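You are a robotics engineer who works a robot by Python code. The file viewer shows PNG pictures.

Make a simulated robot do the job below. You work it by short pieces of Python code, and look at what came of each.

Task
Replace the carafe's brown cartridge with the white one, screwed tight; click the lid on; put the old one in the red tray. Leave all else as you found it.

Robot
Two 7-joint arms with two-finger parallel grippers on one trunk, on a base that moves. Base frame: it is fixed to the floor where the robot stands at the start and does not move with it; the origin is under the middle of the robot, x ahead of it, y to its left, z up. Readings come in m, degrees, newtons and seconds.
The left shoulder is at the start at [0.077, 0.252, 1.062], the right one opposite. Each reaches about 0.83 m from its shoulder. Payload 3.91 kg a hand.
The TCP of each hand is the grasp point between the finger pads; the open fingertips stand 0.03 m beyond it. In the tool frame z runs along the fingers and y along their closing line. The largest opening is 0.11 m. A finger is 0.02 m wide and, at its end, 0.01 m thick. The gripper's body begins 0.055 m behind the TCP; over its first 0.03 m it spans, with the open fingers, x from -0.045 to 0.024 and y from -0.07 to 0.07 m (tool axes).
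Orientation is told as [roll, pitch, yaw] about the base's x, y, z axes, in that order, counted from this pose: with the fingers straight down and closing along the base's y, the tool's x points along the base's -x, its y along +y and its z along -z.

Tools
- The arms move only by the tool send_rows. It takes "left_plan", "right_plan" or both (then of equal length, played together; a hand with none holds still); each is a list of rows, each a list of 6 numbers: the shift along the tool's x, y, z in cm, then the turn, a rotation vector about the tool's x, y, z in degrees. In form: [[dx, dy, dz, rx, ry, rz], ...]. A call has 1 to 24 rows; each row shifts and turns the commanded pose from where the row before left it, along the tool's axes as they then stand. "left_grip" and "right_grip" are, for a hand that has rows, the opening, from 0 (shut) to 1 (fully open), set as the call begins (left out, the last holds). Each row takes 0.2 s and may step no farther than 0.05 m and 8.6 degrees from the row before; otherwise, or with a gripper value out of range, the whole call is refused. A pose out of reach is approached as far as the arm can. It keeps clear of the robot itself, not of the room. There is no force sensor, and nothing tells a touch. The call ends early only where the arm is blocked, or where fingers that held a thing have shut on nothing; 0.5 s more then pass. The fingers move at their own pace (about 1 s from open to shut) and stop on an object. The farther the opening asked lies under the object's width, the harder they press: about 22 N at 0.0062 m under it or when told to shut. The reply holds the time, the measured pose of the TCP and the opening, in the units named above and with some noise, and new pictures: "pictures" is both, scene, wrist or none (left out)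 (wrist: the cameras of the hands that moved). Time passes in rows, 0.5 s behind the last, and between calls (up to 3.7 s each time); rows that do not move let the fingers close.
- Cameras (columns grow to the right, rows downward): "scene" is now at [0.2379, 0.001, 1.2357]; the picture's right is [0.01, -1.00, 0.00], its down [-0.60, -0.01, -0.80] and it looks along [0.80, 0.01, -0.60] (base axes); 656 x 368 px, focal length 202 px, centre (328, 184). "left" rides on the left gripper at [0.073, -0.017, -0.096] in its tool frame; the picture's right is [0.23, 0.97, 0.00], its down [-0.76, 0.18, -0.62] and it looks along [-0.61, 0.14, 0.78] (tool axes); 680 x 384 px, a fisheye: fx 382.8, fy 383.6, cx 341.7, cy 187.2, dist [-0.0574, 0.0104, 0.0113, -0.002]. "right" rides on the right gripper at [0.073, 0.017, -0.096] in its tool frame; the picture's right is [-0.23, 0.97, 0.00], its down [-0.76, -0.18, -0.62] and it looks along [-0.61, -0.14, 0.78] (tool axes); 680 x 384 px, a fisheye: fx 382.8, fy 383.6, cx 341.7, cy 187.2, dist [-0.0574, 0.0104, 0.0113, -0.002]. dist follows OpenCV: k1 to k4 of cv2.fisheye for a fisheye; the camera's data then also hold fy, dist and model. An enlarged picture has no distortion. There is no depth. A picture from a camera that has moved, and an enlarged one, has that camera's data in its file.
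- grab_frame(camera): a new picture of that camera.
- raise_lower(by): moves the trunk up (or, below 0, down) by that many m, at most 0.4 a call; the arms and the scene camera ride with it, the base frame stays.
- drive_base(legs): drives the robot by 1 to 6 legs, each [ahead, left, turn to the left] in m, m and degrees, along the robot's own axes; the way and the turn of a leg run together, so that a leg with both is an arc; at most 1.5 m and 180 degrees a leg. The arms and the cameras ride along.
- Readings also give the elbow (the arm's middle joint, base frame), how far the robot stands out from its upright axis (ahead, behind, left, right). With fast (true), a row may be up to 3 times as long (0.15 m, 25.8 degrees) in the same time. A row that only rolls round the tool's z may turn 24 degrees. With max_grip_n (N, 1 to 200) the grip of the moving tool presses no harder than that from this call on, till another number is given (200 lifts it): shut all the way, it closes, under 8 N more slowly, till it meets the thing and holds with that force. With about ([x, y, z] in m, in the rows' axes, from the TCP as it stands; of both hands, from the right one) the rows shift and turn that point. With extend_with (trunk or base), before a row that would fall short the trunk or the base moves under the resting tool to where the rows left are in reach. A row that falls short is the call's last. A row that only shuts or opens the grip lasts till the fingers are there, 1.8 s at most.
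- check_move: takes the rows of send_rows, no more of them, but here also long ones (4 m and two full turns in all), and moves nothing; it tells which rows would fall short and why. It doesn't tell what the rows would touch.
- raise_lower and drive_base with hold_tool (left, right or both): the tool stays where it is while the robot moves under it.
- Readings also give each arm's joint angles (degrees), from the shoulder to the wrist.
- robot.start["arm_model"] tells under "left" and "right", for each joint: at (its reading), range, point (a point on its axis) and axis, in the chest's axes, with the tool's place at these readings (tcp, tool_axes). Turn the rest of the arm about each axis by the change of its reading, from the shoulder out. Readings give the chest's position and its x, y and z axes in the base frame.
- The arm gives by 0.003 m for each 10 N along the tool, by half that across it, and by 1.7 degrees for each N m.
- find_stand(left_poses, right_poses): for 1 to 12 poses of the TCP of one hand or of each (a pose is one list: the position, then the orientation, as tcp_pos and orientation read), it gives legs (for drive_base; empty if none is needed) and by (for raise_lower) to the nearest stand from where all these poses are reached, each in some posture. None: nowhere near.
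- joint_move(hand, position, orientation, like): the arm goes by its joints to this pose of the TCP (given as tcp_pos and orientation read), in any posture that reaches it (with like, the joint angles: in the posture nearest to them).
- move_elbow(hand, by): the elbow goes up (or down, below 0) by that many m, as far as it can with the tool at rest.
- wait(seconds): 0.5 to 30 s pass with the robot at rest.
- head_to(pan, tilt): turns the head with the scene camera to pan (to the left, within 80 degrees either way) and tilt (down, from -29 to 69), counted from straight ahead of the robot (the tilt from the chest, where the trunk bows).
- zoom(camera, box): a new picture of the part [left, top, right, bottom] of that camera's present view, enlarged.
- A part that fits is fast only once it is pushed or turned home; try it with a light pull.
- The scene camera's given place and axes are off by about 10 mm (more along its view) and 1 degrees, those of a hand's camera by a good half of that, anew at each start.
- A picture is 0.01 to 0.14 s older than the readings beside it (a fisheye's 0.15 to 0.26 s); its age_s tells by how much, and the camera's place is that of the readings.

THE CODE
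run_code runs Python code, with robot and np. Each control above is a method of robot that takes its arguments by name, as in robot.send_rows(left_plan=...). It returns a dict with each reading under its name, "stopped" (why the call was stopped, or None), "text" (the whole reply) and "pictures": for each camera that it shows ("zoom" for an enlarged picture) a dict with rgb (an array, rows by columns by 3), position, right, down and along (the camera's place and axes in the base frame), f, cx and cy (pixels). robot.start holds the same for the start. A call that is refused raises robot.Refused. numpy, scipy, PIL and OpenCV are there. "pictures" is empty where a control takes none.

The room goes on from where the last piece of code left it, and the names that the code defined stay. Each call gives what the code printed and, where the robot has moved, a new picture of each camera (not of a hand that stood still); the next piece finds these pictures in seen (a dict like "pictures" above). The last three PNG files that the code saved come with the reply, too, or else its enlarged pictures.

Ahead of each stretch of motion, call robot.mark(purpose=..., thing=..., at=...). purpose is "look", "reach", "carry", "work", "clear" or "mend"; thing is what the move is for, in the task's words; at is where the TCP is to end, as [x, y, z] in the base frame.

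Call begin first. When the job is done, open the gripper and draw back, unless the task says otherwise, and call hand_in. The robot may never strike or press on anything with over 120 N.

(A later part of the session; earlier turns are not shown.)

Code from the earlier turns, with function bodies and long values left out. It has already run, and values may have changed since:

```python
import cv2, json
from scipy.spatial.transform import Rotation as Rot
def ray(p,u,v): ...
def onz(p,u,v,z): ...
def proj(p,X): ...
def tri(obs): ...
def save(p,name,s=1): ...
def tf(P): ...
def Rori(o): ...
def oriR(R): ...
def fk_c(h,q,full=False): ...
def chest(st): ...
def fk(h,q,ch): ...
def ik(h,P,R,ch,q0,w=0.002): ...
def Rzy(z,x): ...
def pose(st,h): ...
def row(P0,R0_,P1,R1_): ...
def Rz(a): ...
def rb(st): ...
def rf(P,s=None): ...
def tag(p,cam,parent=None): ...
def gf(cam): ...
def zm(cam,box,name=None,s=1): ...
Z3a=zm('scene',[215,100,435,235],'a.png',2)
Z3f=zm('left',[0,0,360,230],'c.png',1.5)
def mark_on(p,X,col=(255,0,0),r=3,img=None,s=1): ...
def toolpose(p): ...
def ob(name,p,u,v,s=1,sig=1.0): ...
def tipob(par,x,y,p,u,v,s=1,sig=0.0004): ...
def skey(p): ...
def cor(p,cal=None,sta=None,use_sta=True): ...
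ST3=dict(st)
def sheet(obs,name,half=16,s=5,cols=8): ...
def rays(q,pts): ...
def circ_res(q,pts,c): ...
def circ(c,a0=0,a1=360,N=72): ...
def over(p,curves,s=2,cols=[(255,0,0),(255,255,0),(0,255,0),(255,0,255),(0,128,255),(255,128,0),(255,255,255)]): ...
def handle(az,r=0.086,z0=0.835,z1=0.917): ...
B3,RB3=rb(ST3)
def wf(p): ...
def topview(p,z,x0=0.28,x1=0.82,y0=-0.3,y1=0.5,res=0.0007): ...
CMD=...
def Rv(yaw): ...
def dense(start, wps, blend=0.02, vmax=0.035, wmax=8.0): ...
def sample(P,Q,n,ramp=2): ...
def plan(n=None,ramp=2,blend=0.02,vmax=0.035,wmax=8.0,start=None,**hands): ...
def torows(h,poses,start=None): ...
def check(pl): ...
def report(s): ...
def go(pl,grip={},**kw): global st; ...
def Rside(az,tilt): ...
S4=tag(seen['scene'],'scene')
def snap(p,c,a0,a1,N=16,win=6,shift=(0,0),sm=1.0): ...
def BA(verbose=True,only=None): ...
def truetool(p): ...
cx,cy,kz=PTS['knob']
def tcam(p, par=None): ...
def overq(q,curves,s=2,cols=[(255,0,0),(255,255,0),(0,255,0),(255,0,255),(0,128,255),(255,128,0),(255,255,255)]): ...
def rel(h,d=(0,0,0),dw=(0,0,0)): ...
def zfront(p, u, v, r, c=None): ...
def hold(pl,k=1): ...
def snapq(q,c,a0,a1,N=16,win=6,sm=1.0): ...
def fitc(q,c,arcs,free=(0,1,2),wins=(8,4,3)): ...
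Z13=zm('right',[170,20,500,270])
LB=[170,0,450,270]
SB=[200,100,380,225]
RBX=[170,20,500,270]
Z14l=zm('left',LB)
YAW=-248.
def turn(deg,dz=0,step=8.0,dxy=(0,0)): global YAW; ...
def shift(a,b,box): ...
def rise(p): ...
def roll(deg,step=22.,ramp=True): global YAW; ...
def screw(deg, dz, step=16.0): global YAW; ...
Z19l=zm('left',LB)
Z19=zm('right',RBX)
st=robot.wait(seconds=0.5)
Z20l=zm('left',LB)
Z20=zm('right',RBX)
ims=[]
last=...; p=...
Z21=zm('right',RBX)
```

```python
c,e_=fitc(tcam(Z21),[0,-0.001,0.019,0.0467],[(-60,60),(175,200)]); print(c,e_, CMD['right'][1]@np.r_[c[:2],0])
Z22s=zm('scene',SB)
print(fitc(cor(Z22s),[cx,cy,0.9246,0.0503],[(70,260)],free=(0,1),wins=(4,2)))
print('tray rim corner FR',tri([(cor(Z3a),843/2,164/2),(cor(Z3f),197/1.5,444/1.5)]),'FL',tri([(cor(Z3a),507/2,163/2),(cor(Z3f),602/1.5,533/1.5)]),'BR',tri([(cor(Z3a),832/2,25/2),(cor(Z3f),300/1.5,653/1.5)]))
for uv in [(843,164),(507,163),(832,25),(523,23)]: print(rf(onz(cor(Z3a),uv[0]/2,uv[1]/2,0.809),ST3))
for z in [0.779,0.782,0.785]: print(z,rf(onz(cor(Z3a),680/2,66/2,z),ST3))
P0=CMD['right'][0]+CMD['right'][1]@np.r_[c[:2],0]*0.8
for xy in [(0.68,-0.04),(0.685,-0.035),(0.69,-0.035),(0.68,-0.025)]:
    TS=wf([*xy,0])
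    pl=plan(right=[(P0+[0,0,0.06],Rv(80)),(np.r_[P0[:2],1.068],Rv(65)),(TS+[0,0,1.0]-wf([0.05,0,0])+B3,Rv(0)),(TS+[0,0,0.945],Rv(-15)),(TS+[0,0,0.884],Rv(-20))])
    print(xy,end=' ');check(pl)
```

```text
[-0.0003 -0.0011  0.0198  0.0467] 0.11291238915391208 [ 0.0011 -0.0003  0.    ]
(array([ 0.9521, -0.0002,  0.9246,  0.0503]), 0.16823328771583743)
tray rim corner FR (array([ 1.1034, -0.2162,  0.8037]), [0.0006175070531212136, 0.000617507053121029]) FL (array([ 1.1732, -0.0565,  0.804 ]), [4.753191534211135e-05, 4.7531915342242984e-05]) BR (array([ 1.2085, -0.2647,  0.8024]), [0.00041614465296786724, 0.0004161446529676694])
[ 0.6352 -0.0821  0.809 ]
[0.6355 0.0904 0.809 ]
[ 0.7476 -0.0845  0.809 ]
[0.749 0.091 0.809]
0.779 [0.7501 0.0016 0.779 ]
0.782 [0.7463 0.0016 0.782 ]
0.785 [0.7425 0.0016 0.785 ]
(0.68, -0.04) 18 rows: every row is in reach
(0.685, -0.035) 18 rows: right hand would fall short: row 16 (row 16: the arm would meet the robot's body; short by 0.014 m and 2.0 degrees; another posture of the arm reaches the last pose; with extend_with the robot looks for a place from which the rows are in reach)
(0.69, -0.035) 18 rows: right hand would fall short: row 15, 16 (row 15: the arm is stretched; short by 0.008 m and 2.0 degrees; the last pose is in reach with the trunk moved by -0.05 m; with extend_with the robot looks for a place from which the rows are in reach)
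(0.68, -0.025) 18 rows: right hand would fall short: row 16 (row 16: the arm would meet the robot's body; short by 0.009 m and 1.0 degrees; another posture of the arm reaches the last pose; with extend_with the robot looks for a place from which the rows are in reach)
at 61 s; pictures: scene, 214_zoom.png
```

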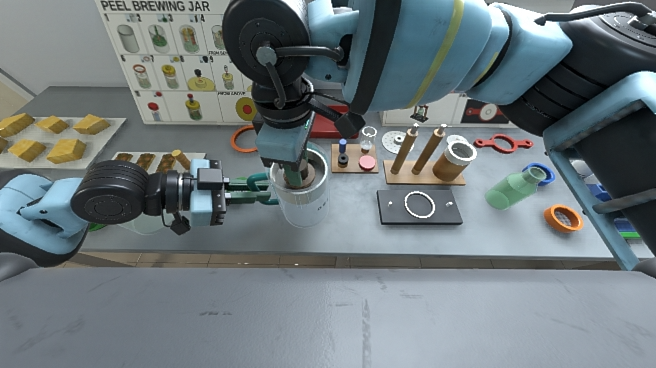

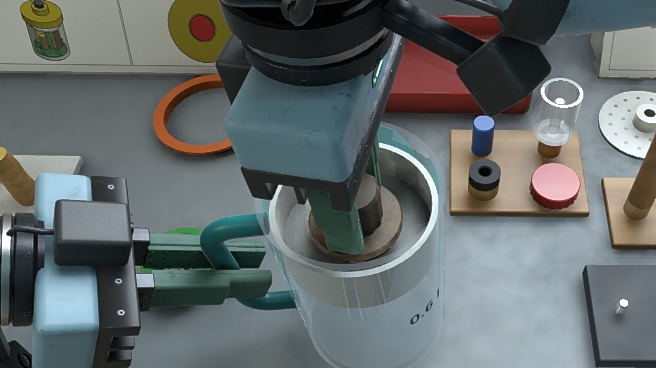

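```python
TS=wf([0.678,-0.043,0]); CA=np.r_[P0[:2],0]
pl=plan(right=[(P0+[0,0,0.008],Rv(80)),(P0+[0,0,0.075],Rv(80)),(CA+[0,0,1.075],Rv(66)),(wf([0.505,0.02,1.062]),Rv(40)),(wf([0.63,-0.03,1.0]),Rv(5)),(TS+[0,0,0.945],Rv(-10)),(TS+[0,0,0.895],Rv(-15))],vmax=0.03,blend=0.015,ramp=3)
check(pl)
for P,R in pl['right']: print(rf(P,ST3).round(3),round(np.hypot(*(P-CA)[:2]),4),end='; ')
```

```text
20 rows: every row is in reach
[0.415 0.056 0.951] 0.0006; [0.416 0.056 0.966] 0.0001; [0.416 0.056 0.988] 0.0; [0.416 0.056 1.017] 0.0; [0.416 0.056 1.047] 0.0002; [0.422 0.054 1.069] 0.0066; [0.444 0.045 1.071] 0.0306; [0.471 0.034 1.067] 0.0596; [0.498 0.023 1.062] 0.0884; [0.523 0.013 1.053] 0.116; [0.548 0.003 1.041] 0.1428; [ 0.573 -0.007  1.028] 0.1696; [ 0.598 -0.017  1.016] 0.1963; [ 0.622 -0.027  1.003] 0.2225; [ 0.643 -0.034  0.984] 0.2447; [ 0.662 -0.039  0.962] 0.2642; [ 0.676 -0.042  0.938] 0.2779; [ 0.678 -0.043  0.917] 0.2802; [ 0.678 -0.043  0.902] 0.2803; [ 0.678 -0.043  0.895] 0.2803;
at 61 s; pictures: scene
```

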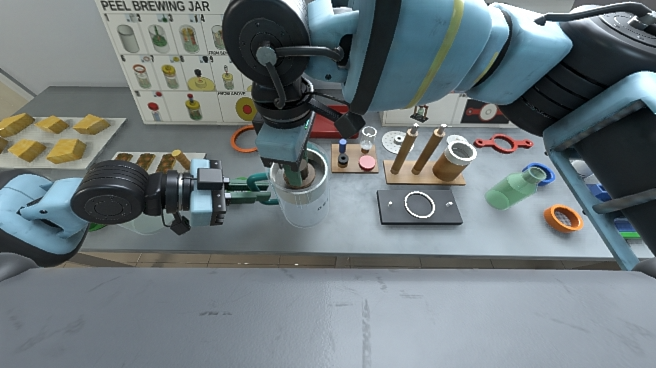

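```python
first=[(P0+[0,0,z],Rv(80)) for z in [0.004,0.011,0.02,0.031,0.043,0.056,0.07]]
P_,Q_,L_=dense(first[-1],[(CA+[0,0,1.078],Rv(66)),(wf([0.505,0.02,1.062]),Rv(40)),(wf([0.63,-0.03,1.0]),Rv(5)),(TS+[0,0,0.945],Rv(-10)),(TS+[0,0,0.895],Rv(-15))],blend=0.015,vmax=0.03)
v=np.ones(17);v[:2]=[0.6,0.8];v[-4:]=[0.8,0.6,0.45,0.25];f=np.cumsum(v)/v.sum()*(len(P_)-1)
rest=[(P_[int(round(x))],Rot.from_quat(Q_[int(round(x))]).as_matrix()) for x in f]
pl={'right':first+rest}; rows=np.array(torows('right',pl['right'])); print(np.linalg.norm(rows[:,:3],axis=1).max(),np.linalg.norm(rows[:,3:],axis=1).max())
r=robot.check_move(right_plan=rows.tolist());print(r['text'])
if 'every row' in r['text'] and np.linalg.norm(rows[:,3:],axis=1).max()<8.6:
    robot.mark(purpose='carry',thing='brown cartridge',at=[float(TS[0]),float(TS[1]),0.884])
    go(pl); st=robot.wait(seconds=0.5)
    Z23=zm('right',[130,0,560,270],'a.png');Z23s=zm('scene',[290,75,400,150],'b.png',2);Z23c=zm('scene',[250,120,350,215],'c.png',2)
```

```text
3.0432555879682535 8.10884
every row is in reach
left tcp [0.9768 0.0915 0.8691] err mm [ 0.7 -1.1  0.1] rot err [0.  0.3 0. ] w 0.0137 q [75.6, 72.2, -61.6, 137.0, 84.0, -29.4, -16.9] elbow [0.173 0.561 0.982]
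right tcp [ 1.1523 -0.1954  0.8964] err mm [-1.6 -0.8  1.4] rot err [-0.1 -0.2  0. ] w 0.0327 q [124.9, -4.9, -93.7, 29.6, -85.3, 90.4, -130.6] elbow [ 0.404 -0.195  1.081]
t 66.3 stopped None chest [0.6045, 0.0897, 1.0765]
at 67 s; pictures: scene, right, a.png, b.png, c.png
```

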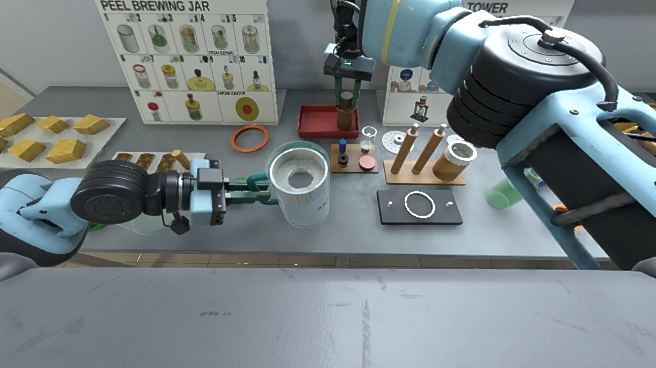

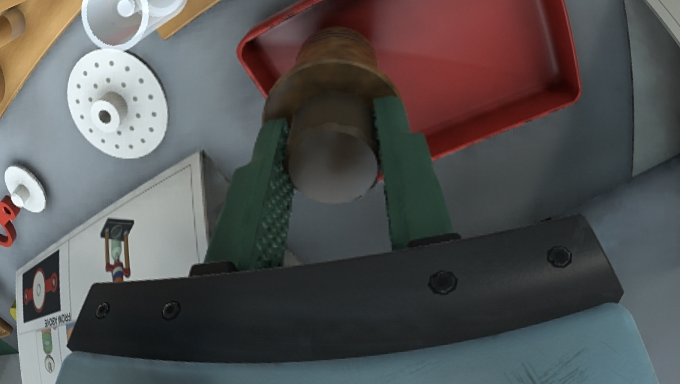

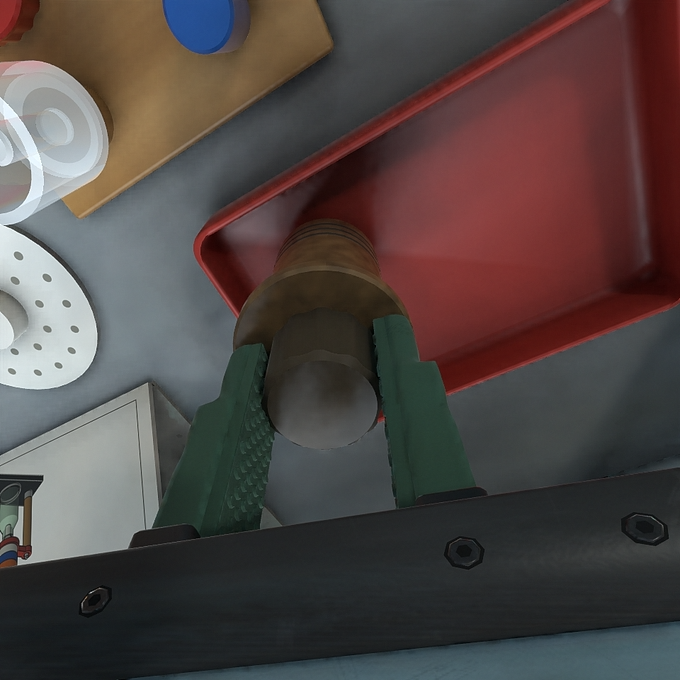

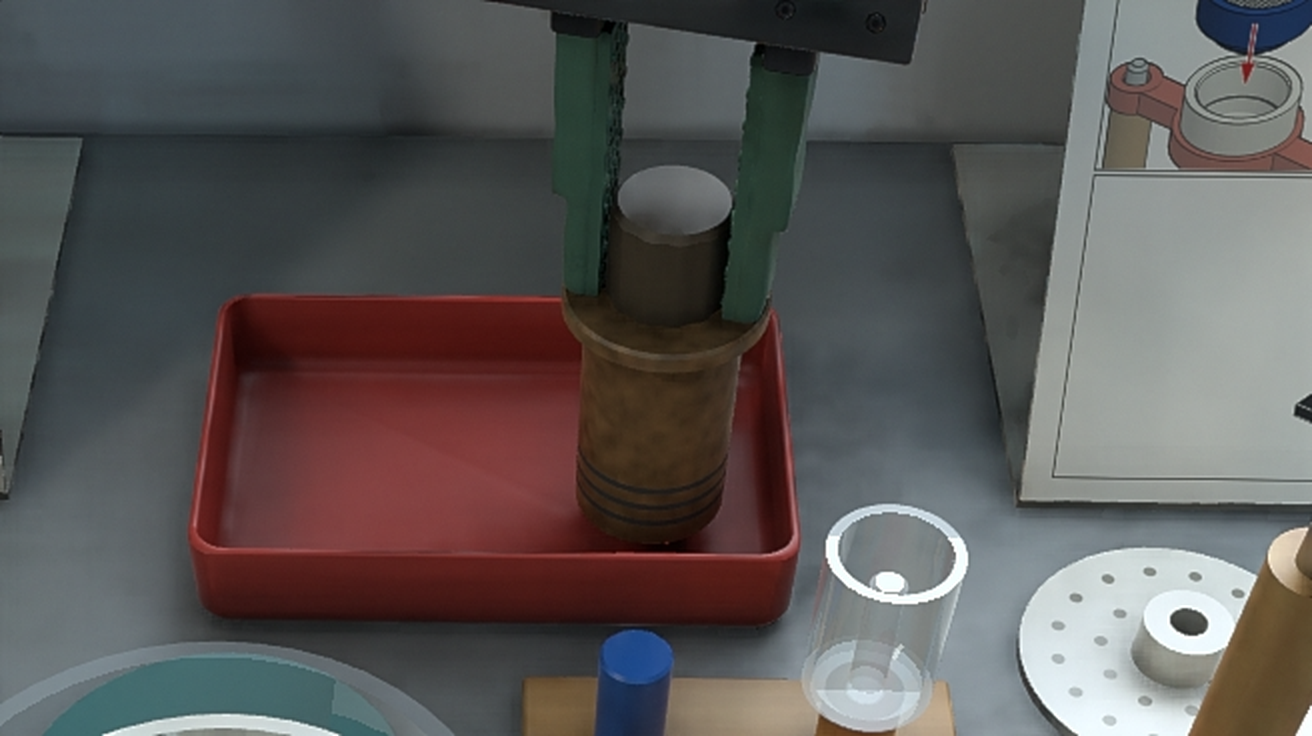

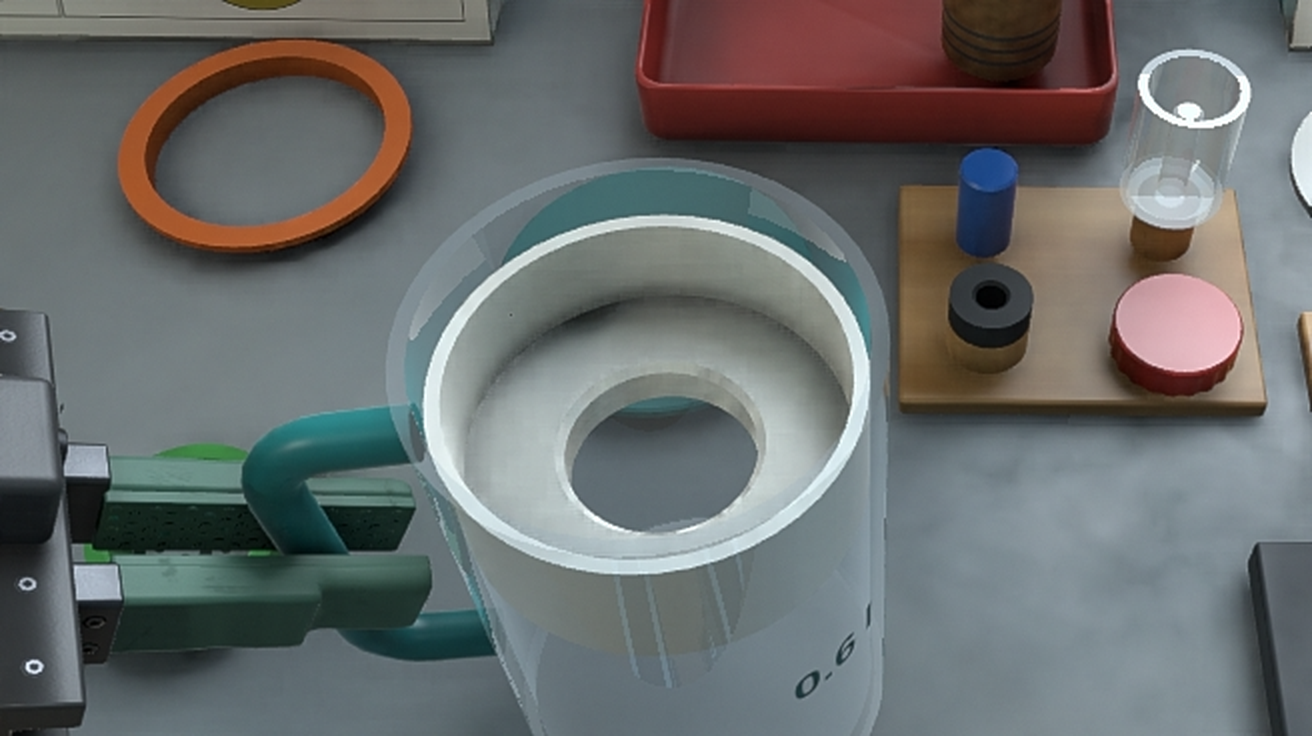

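```python
q=tcam(Z23)
P,R=pose(st,'right')
prof=[(0.0052,0.0148),(0.033,0.029),(0.037,0.029),(0.103,0.023)]
save(overq(q,[circ([0,0,z,r]) for z,r in prof],1.5),'a.png')
save(over(Z23s,[circ([P[0],P[1],P[2]-z,r]) for z,r in prof]),'b.png')
for nm,(u,v,r) in dict(top=(675,236,0.0148),fltop=(668,360,0.029),flbot=(668,370,0.029),bot=(650,544,0.0225)).items(): print(nm,P[2]-zfront(Z23s,u/2,v/2,r,P[:2]))
print('floor corner',tri([(cor(Z23),654,272),(cor(Z23s),240/2,368/2)]),'rim',tri([(cor(Z23),197,243),(cor(Z23s),797/2,553/2)]))
c1=fitc(cor(Z23c),[0.952,0,0.9246,0.0503],[(-180,180)],free=(0,1),wins=(4,2));print(c1)
x,y=c1[0][:2]
save(over(Z23c,[circ(c1[0]),circ([x,y,0.897,0.0467]),circ([x,y,0.897,0.026]),circ([x,y,0.895,0.024]),circ([x,y,0.885,0.024])]),'c.png')
```

```text
top 0.005426582145938497
fltop 0.03273830516800624
flbot 0.035931282885878546
bot 0.10349827215867802
floor corner (array([ 1.276 , -0.1041,  0.777 ]), [0.0006097211070301266, 0.0006097211070300283]) rim (array([ 1.1027, -0.2164,  0.8031]), [0.0008794550126975298, 0.0008794550126975383])
(array([ 0.9519, -0.0005,  0.9246,  0.0503]), 0.05798770614198757)
at 67 s; pictures: a.png, b.png, c.png
```

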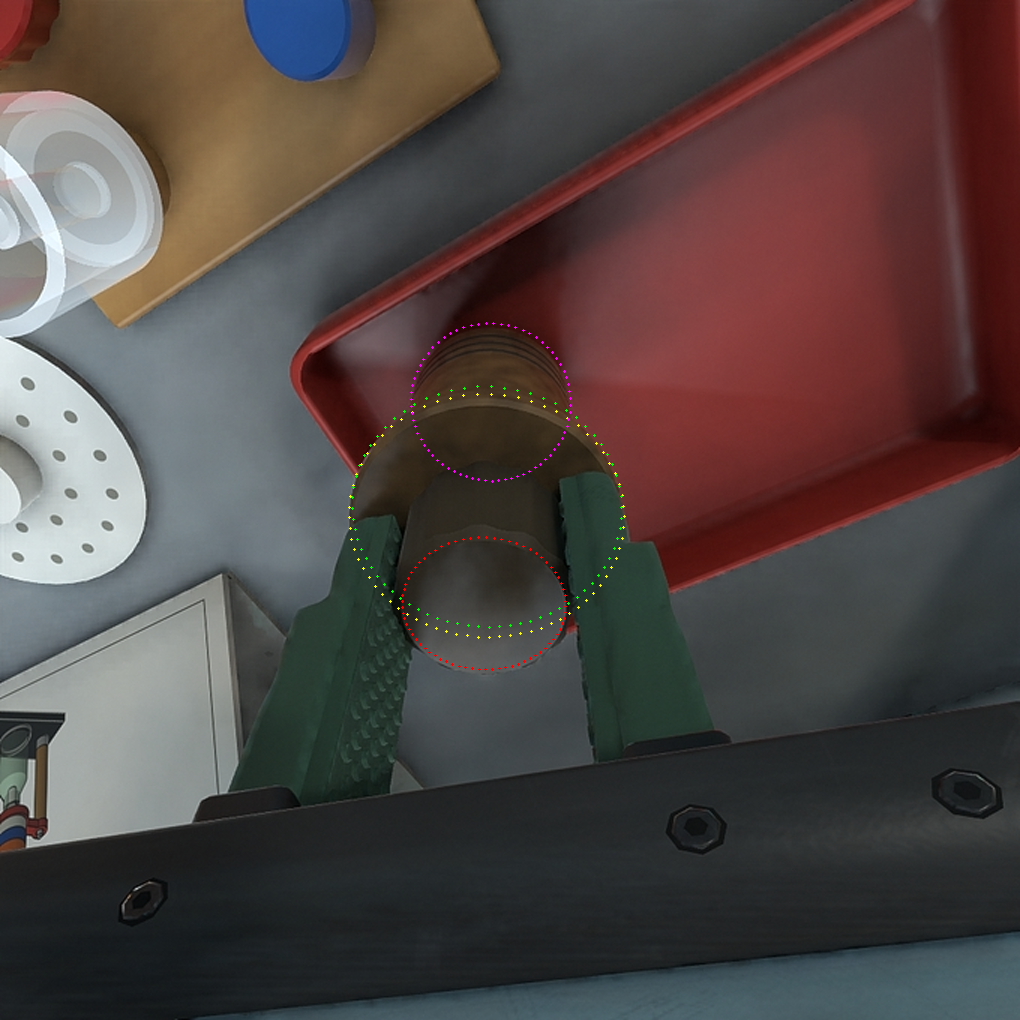

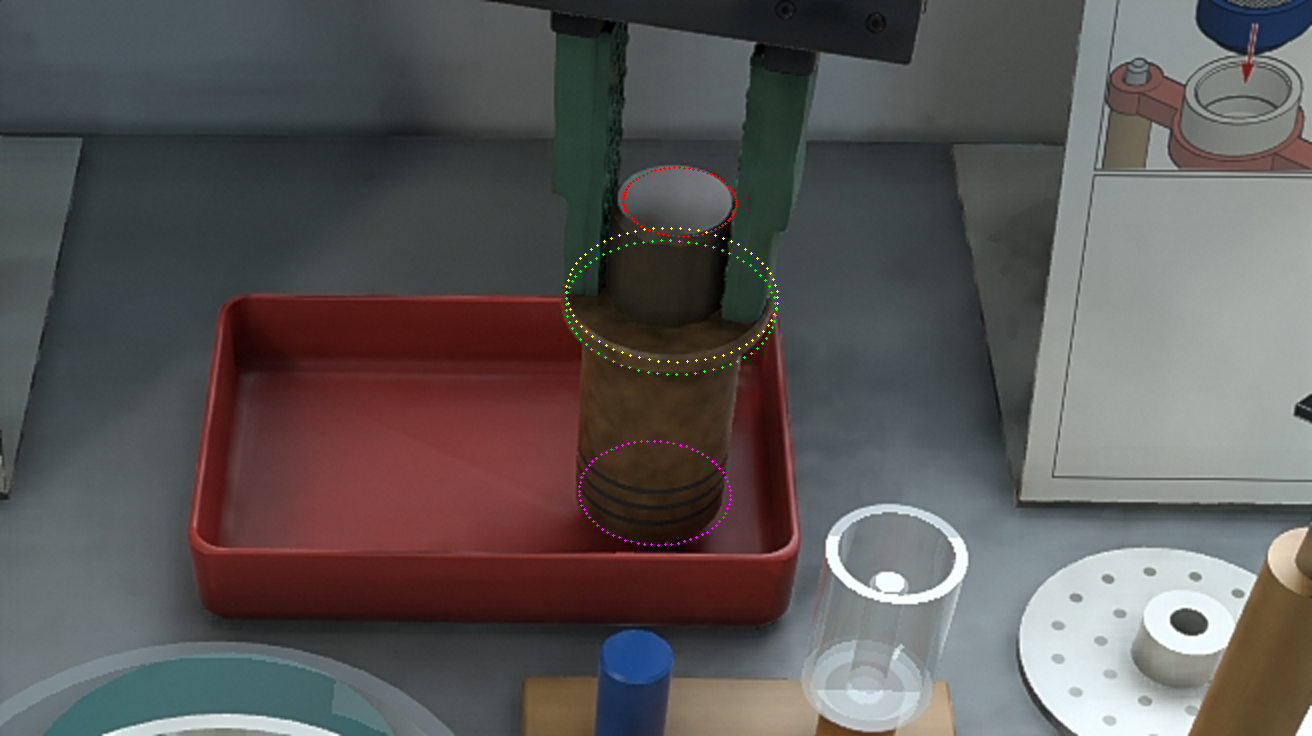

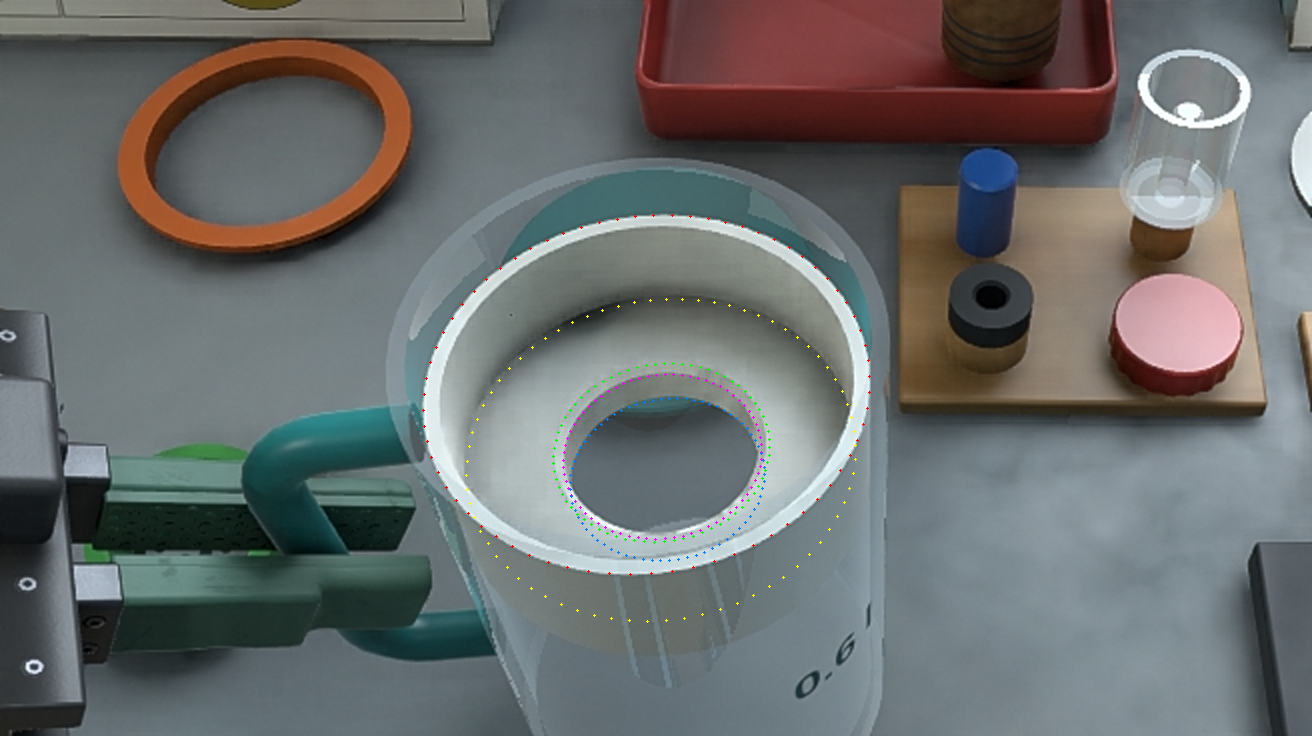

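```python
pl={'right':[(TS+[0,0,z],Rv(-15)) for z in [0.890,0.8855,0.8825,0.8803]]}
check(pl);go(pl)
Z24s=zm('scene',[290,75,400,150],'b.png',2)
im=topview(S4,0.778,0.3,0.85,-1.0,-0.3,0.0008);save(im,'a.png')
save(cv2.resize(S4['rgb'][70:240,480:656],None,fx=6,fy=6,interpolation=cv2.INTER_CUBIC),'c.png')
```

```text
4 rows: every row is in reach
left tcp [0.9767 0.0916 0.8691] err mm [ 0.6 -1.   0.1] rot err [0.  0.3 0.1] w 0.0137 q [75.5, 72.2, -61.6, 137.0, 83.9, -29.4, -16.8] elbow [0.175 0.56  0.982]
right tcp [ 1.1521 -0.1941  0.8843] err mm [-1.8  0.5  4. ] rot err [-0.2 -0.5  0. ] w 0.0327 q [123.9, -4.6, -94.0, 30.4, -85.8, 89.1, -130.1] elbow [ 0.406 -0.194  1.076]
t 67.9 stopped None chest [0.6042, 0.0898, 1.0766]
at 68 s; pictures: scene, right, b.png, a.png, c.png
```

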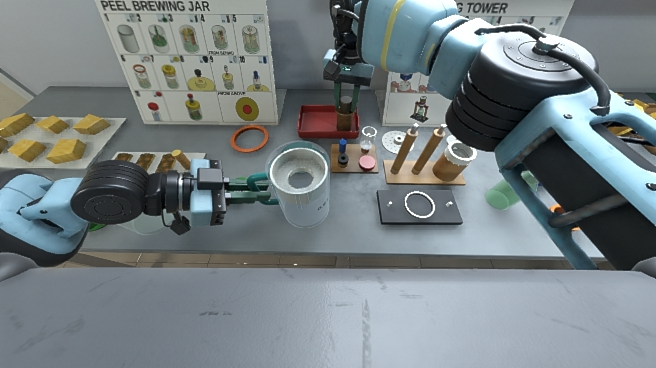

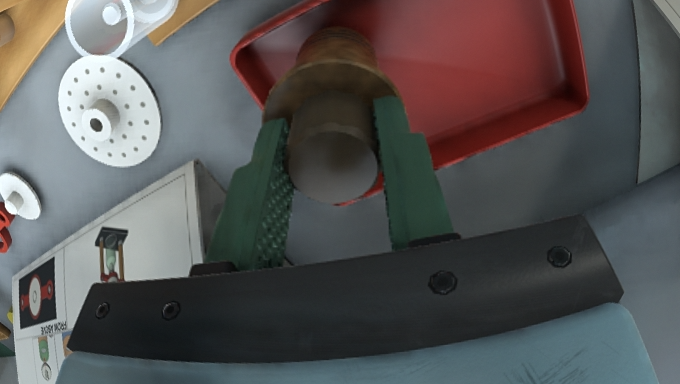

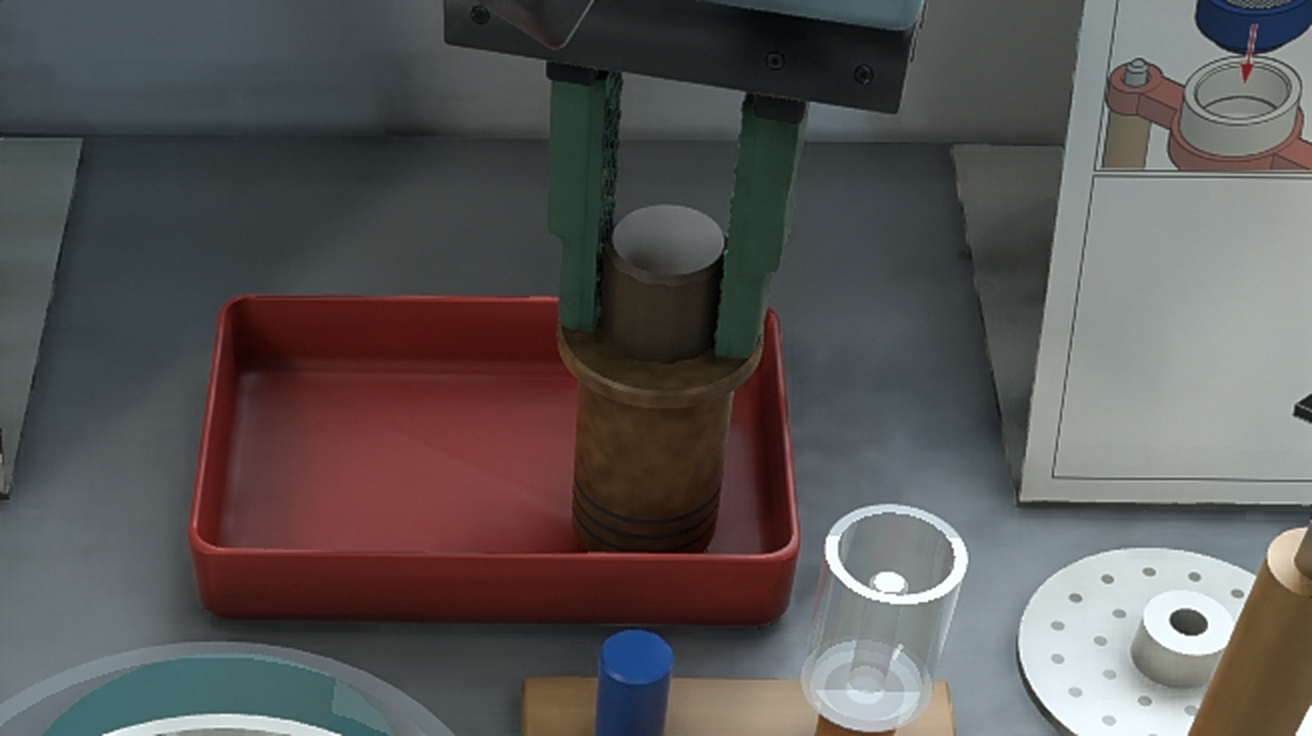

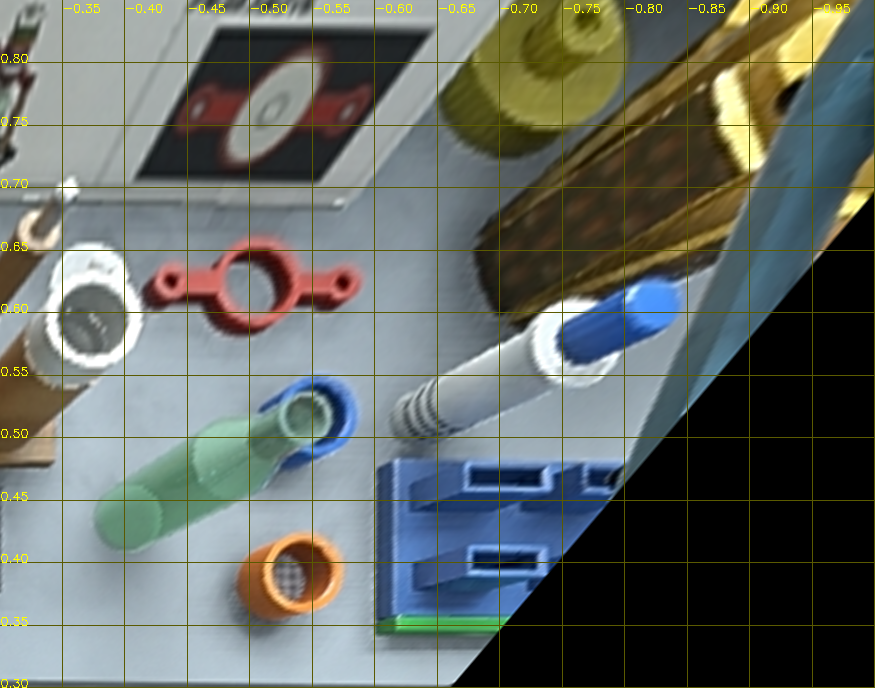

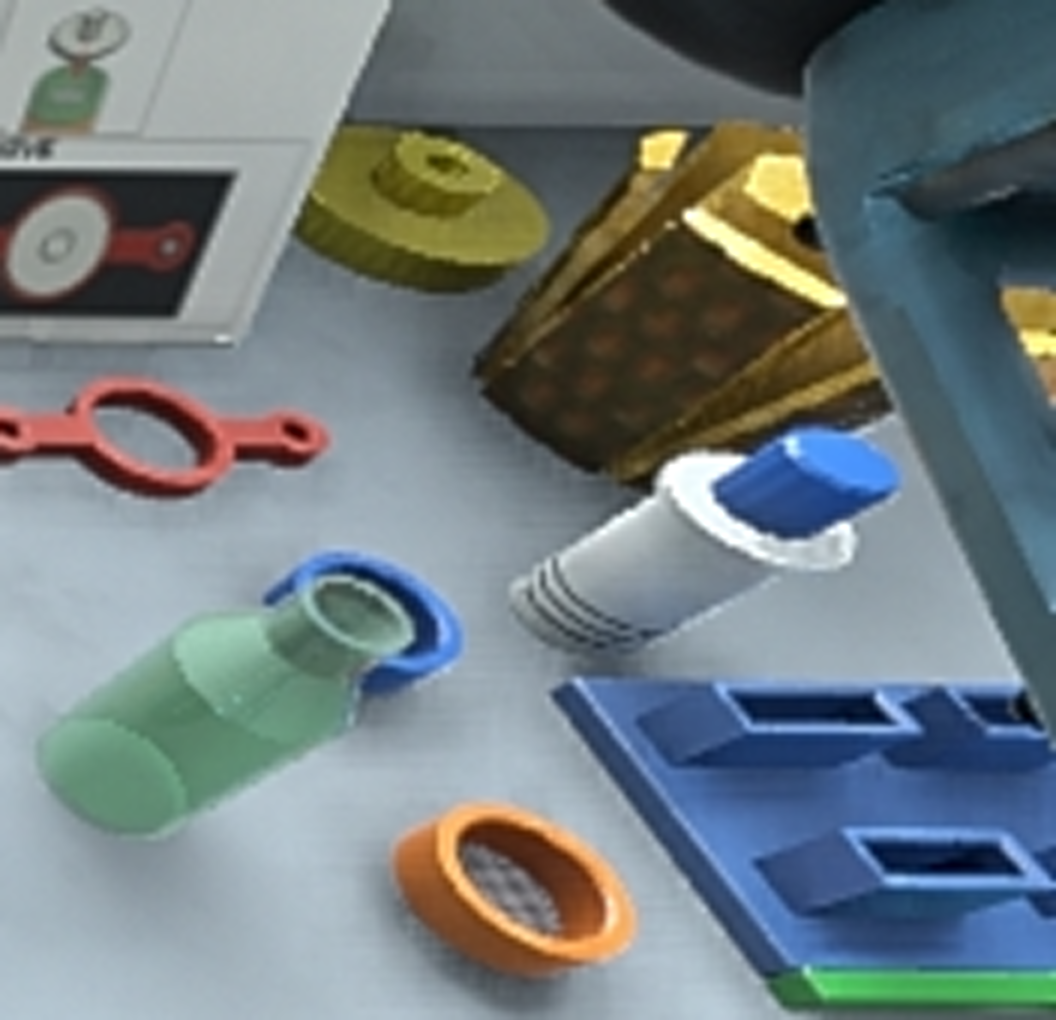

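```python
robot.mark(purpose='clear',thing='brown cartridge',at=[float(TS[0]),float(TS[1]),0.93])
go({'right':[rel('right',dw=(0,0,0.0035))]*2},grip={'right':0.55})
WS=wf([0.513,-0.634,0])
pl=plan(right=[(TS+[0,0,0.928],Rv(-15)),(wf([0.605,-0.12,1.003]),Rv(-20)),(wf([0.54,-0.40,1.0]),Rv(-35)),(WS+[0,0,0.975],Rv(-50)),(WS+[0,0,0.935],Rv(-50))],vmax=0.04,blend=0.02)
r=robot.check_move(right_plan=torows('right',pl['right']));print(len(pl['right']),r['text'])
for P,R in pl['right']: print(rf(P,ST3).round(3),end='; ')
```

```text
left tcp [0.9767 0.0916 0.8691] err mm [ 0.6 -1.   0.1] rot err [0.  0.3 0. ] w 0.0137 q [75.6, 72.2, -61.6, 137.0, 83.9, -29.4, -16.7] elbow [0.175 0.561 0.983]
right tcp [ 1.1512 -0.1941  0.8833] err mm [-2.7  0.5 -0.5] rot err [ 0.1 -0.1 -0.1] w 0.06 q [123.7, -5.4, -93.9, 28.7, -85.6, 89.5, -131.0] elbow [ 0.404 -0.191  1.073]
t 68.6 stopped None chest [0.6044, 0.0897, 1.0765]
21 every row is in reach
[ 0.678 -0.043  0.897]; [ 0.675 -0.046  0.92 ]; [ 0.659 -0.063  0.947]; [ 0.637 -0.086  0.97 ]; [ 0.616 -0.11   0.991]; [ 0.601 -0.14   1.002]; [ 0.592 -0.178  1.002]; [ 0.583 -0.215  1.002]; [ 0.574 -0.253  1.002]; [ 0.565 -0.291  1.001]; [ 0.556 -0.329  1.001]; [ 0.548 -0.367  1.   ]; [ 0.54  -0.405  0.999]; [ 0.535 -0.443  0.995]; [ 0.531 -0.482  0.991]; [ 0.526 -0.52   0.987]; [ 0.522 -0.558  0.983]; [ 0.517 -0.596  0.979]; [ 0.514 -0.627  0.967]; [ 0.513 -0.633  0.947]; [ 0.513 -0.634  0.935];
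at 69 s; pictures: scene, right
```

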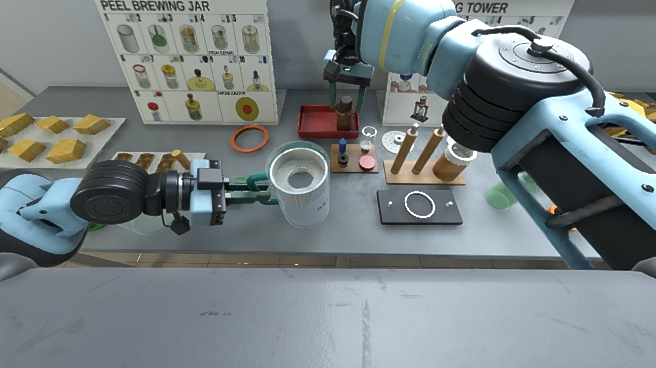

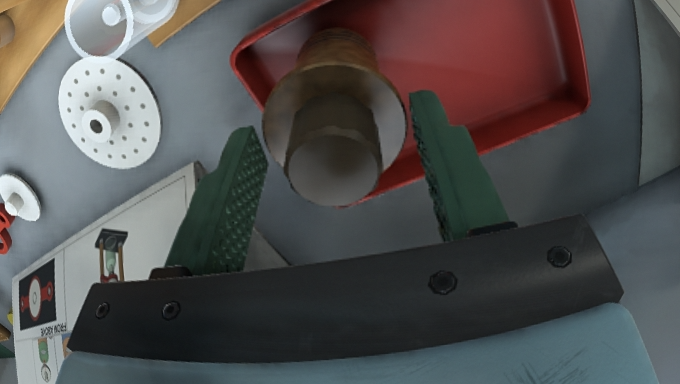

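```python
robot.mark(purpose='reach',thing='white cartridge',at=[float(WS[0]),float(WS[1]),0.882])
go(pl); st=robot.wait(seconds=0.5); report(st)
Z25=zm('right',[220,0,460,200]);q=tcam(Z25)
save(overq(q,[circ([0,0,z+0.054,r]) for z,r in prof],1.5),'a.png')
Z25s=zm('scene',[540,90,656,200],'b.png',2)
```

```text
left tcp [0.9767 0.0915 0.8691] err mm [ 0.6 -1.1  0.1] rot err [0.  0.3 0. ] w 0.0137 q [75.7, 72.2, -61.9, 136.9, 83.9, -29.3, -16.8] elbow [0.175 0.559 0.983]
right tcp [ 0.7663 -0.6715  0.9344] err mm [-1.9  0.3 -0.6] rot err [-0.   0.1 -0.2] w 0.06 q [133.9, 70.3, -96.5, 61.2, -88.9, 96.1, -139.2] elbow [ 0.215 -0.553  1.092]
t 73.1 stopped None chest [0.6043, 0.0898, 1.0772]
left tcp [0.9767 0.0915 0.8691] err mm [ 0.6 -1.1  0.1] rot err [0.  0.3 0. ] w 0.0137 q [75.7, 72.2, -61.9, 136.9, 84.0, -29.3, -16.8] elbow [0.175 0.559 0.983]
right tcp [ 0.7666 -0.6714  0.9346] err mm [-1.6  0.4 -0.4] rot err [-0.   0.1 -0.2] w 0.06 q [133.9, 70.3, -96.5, 61.3, -88.9, 96.1, -139.1] elbow [ 0.215 -0.553  1.092]
t 73.6 stopped None chest [0.6043, 0.0898, 1.0772]
at 74 s; pictures: scene, right, a.png, b.png
```

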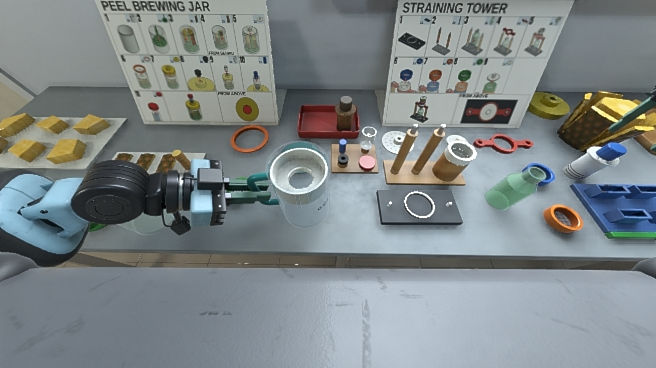

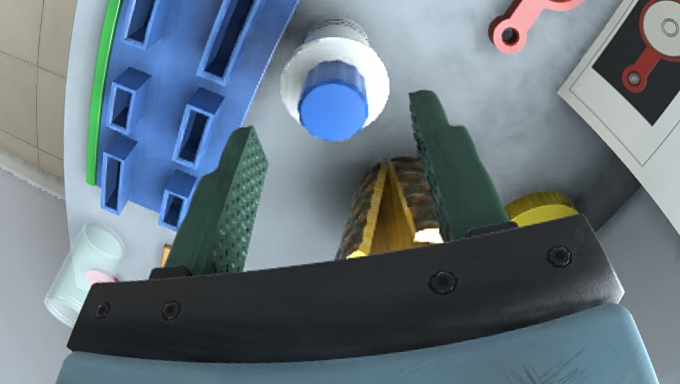

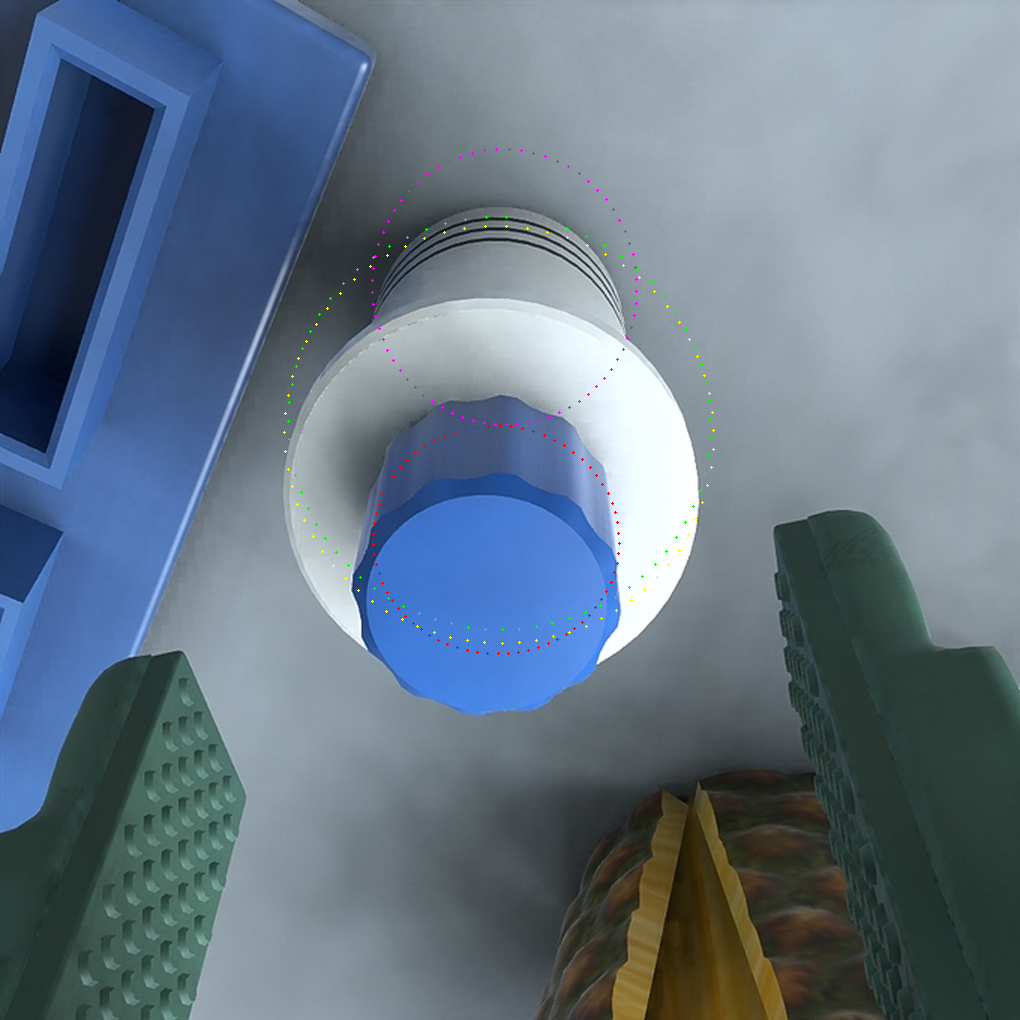

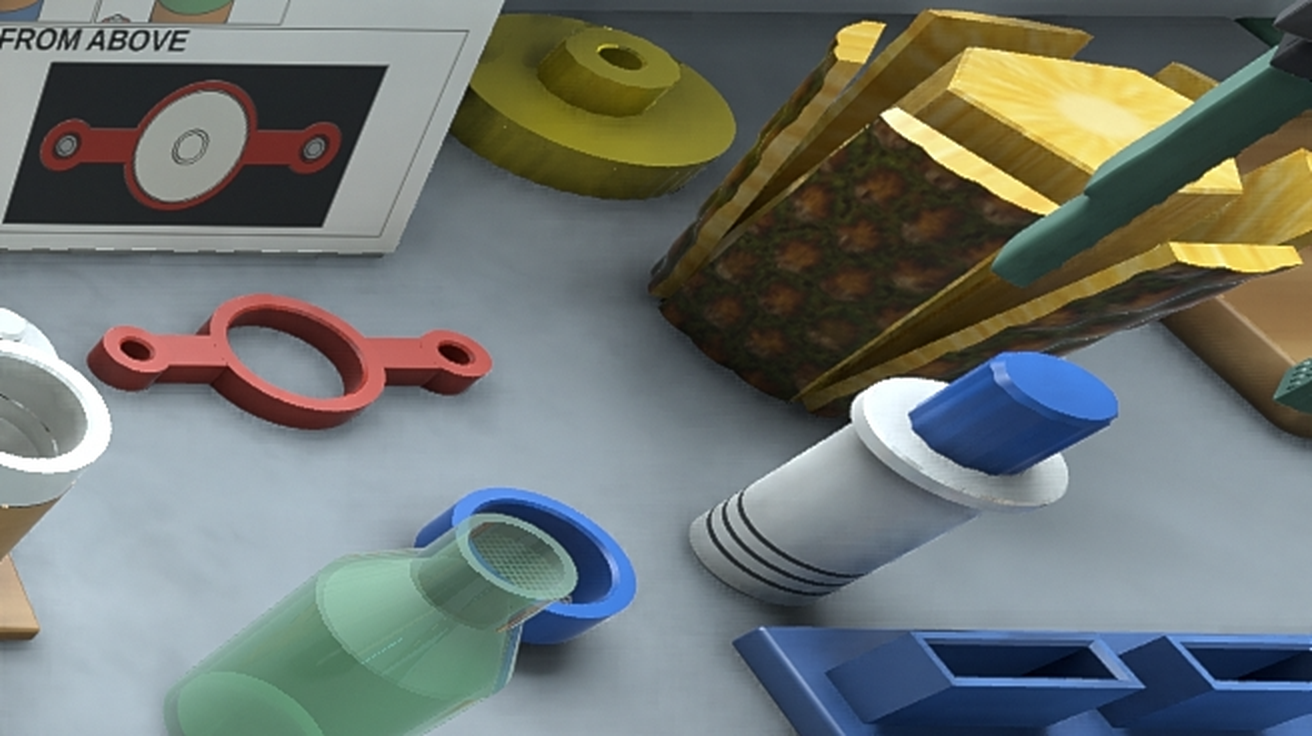

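```python
X,e_=tri([(cor(Z25),487/1.5,603/1.5),(cor(Z25s),1061/2,387/2)]);P,R=toolpose(Z25);print(X,e_,R.T@(X-P))
q=tcam(Z25)
ct,e1=fitc(q,[-0.009,-0.003,0.058,0.0148],[(-100,100)],free=(0,1,3),wins=(6,3,2));print(ct,e1)
cf,e1=fitc(q,[-0.009,-0.003,0.058+0.0305,0.029],[(-80,80)],free=(0,1,3),wins=(5,3,2));print(cf,e1)
q13=tcam(Z13);print(fitc(q13,[0,0,0.0052,0.0148],[(-100,100)],free=(0,1,3),wins=(4,3,2)),fitc(q13,[0,0,0.0357,0.029],[(-55,55)],free=(0,1,3),wins=(4,3,2)))
save(overq(q,[circ(ct),circ(cf),circ([cf[0],cf[1],0.058+0.098,0.0225])],1.5),'a.png')
```

```text
[ 0.7671 -0.6811  0.8722] [0.0007001784519651702, 0.0007001784519653097] [-0.0092 -0.0027  0.0627]
[-0.0075 -0.0031  0.058   0.015 ] 0.2704574292960707
[-0.0086 -0.0032  0.0885  0.0291] 0.18399582096866793
(array([-0.0006,  0.    ,  0.0052,  0.015 ]), 0.057070964368340596) (array([0.0005, 0.0005, 0.0357, 0.0285]), 0.09899790647838966)
at 74 s; pictures: a.png
```

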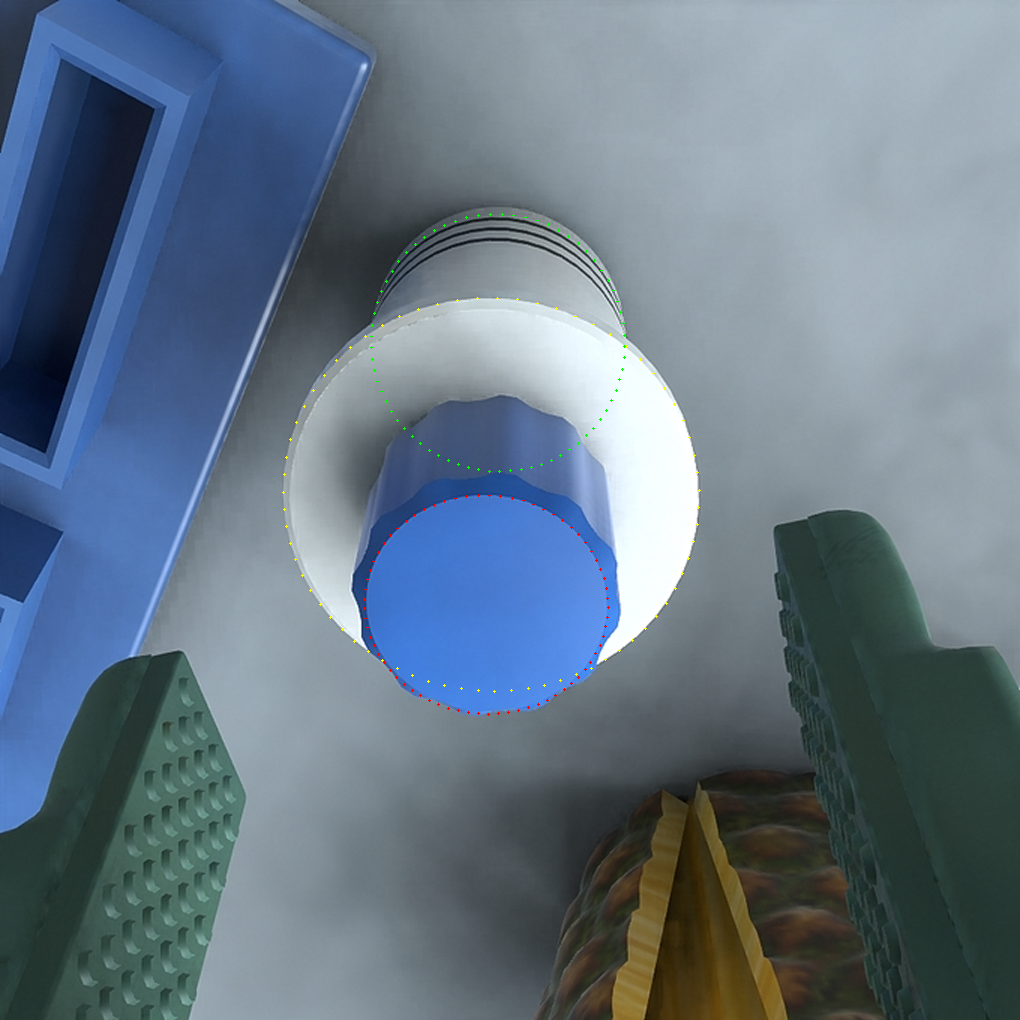

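```python
g=rel('right',(-0.0072,-0.0031,0.0535))
go(plan(n=7,right=[(g[0]+[0,0,0.025],g[1]),g],blend=0.008),grip={'right':0.5}); st=robot.wait(seconds=0.5)
Z26=zm('right',RBX);q=tcam(Z26)
ct,e1=fitc(q,[-0.0005,0,0.0052,0.015],[(-130,130)],free=(0,1,2),wins=(8,4,2));print(ct,e1)
save(np.hstack([Z13['rgb'],overq(q,[circ(ct),circ([0.0005,0.0005,0.0357,0.0285])],1)]),'a.png')
```

```text
left tcp [0.9767 0.0915 0.8691] err mm [ 0.6 -1.1  0.1] rot err [0.  0.3 0. ] w 0.0137 q [75.7, 72.2, -61.9, 136.9, 83.9, -29.3, -16.8] elbow [0.175 0.559 0.983]
right tcp [ 0.7656 -0.679   0.8819] err mm [-1.7  0.6  0.4] rot err [-0.   0.1 -0.1] w 0.055 q [127.2, 70.1, -96.9, 59.6, -87.6, 89.1, -140.6] elbow [ 0.217 -0.554  1.074]
t 75.4 stopped None chest [0.6043, 0.0898, 1.0772]
[-0.0011 -0.0008  0.0066  0.015 ] 0.11355870317406566
at 76 s; pictures: scene, right, a.png
```

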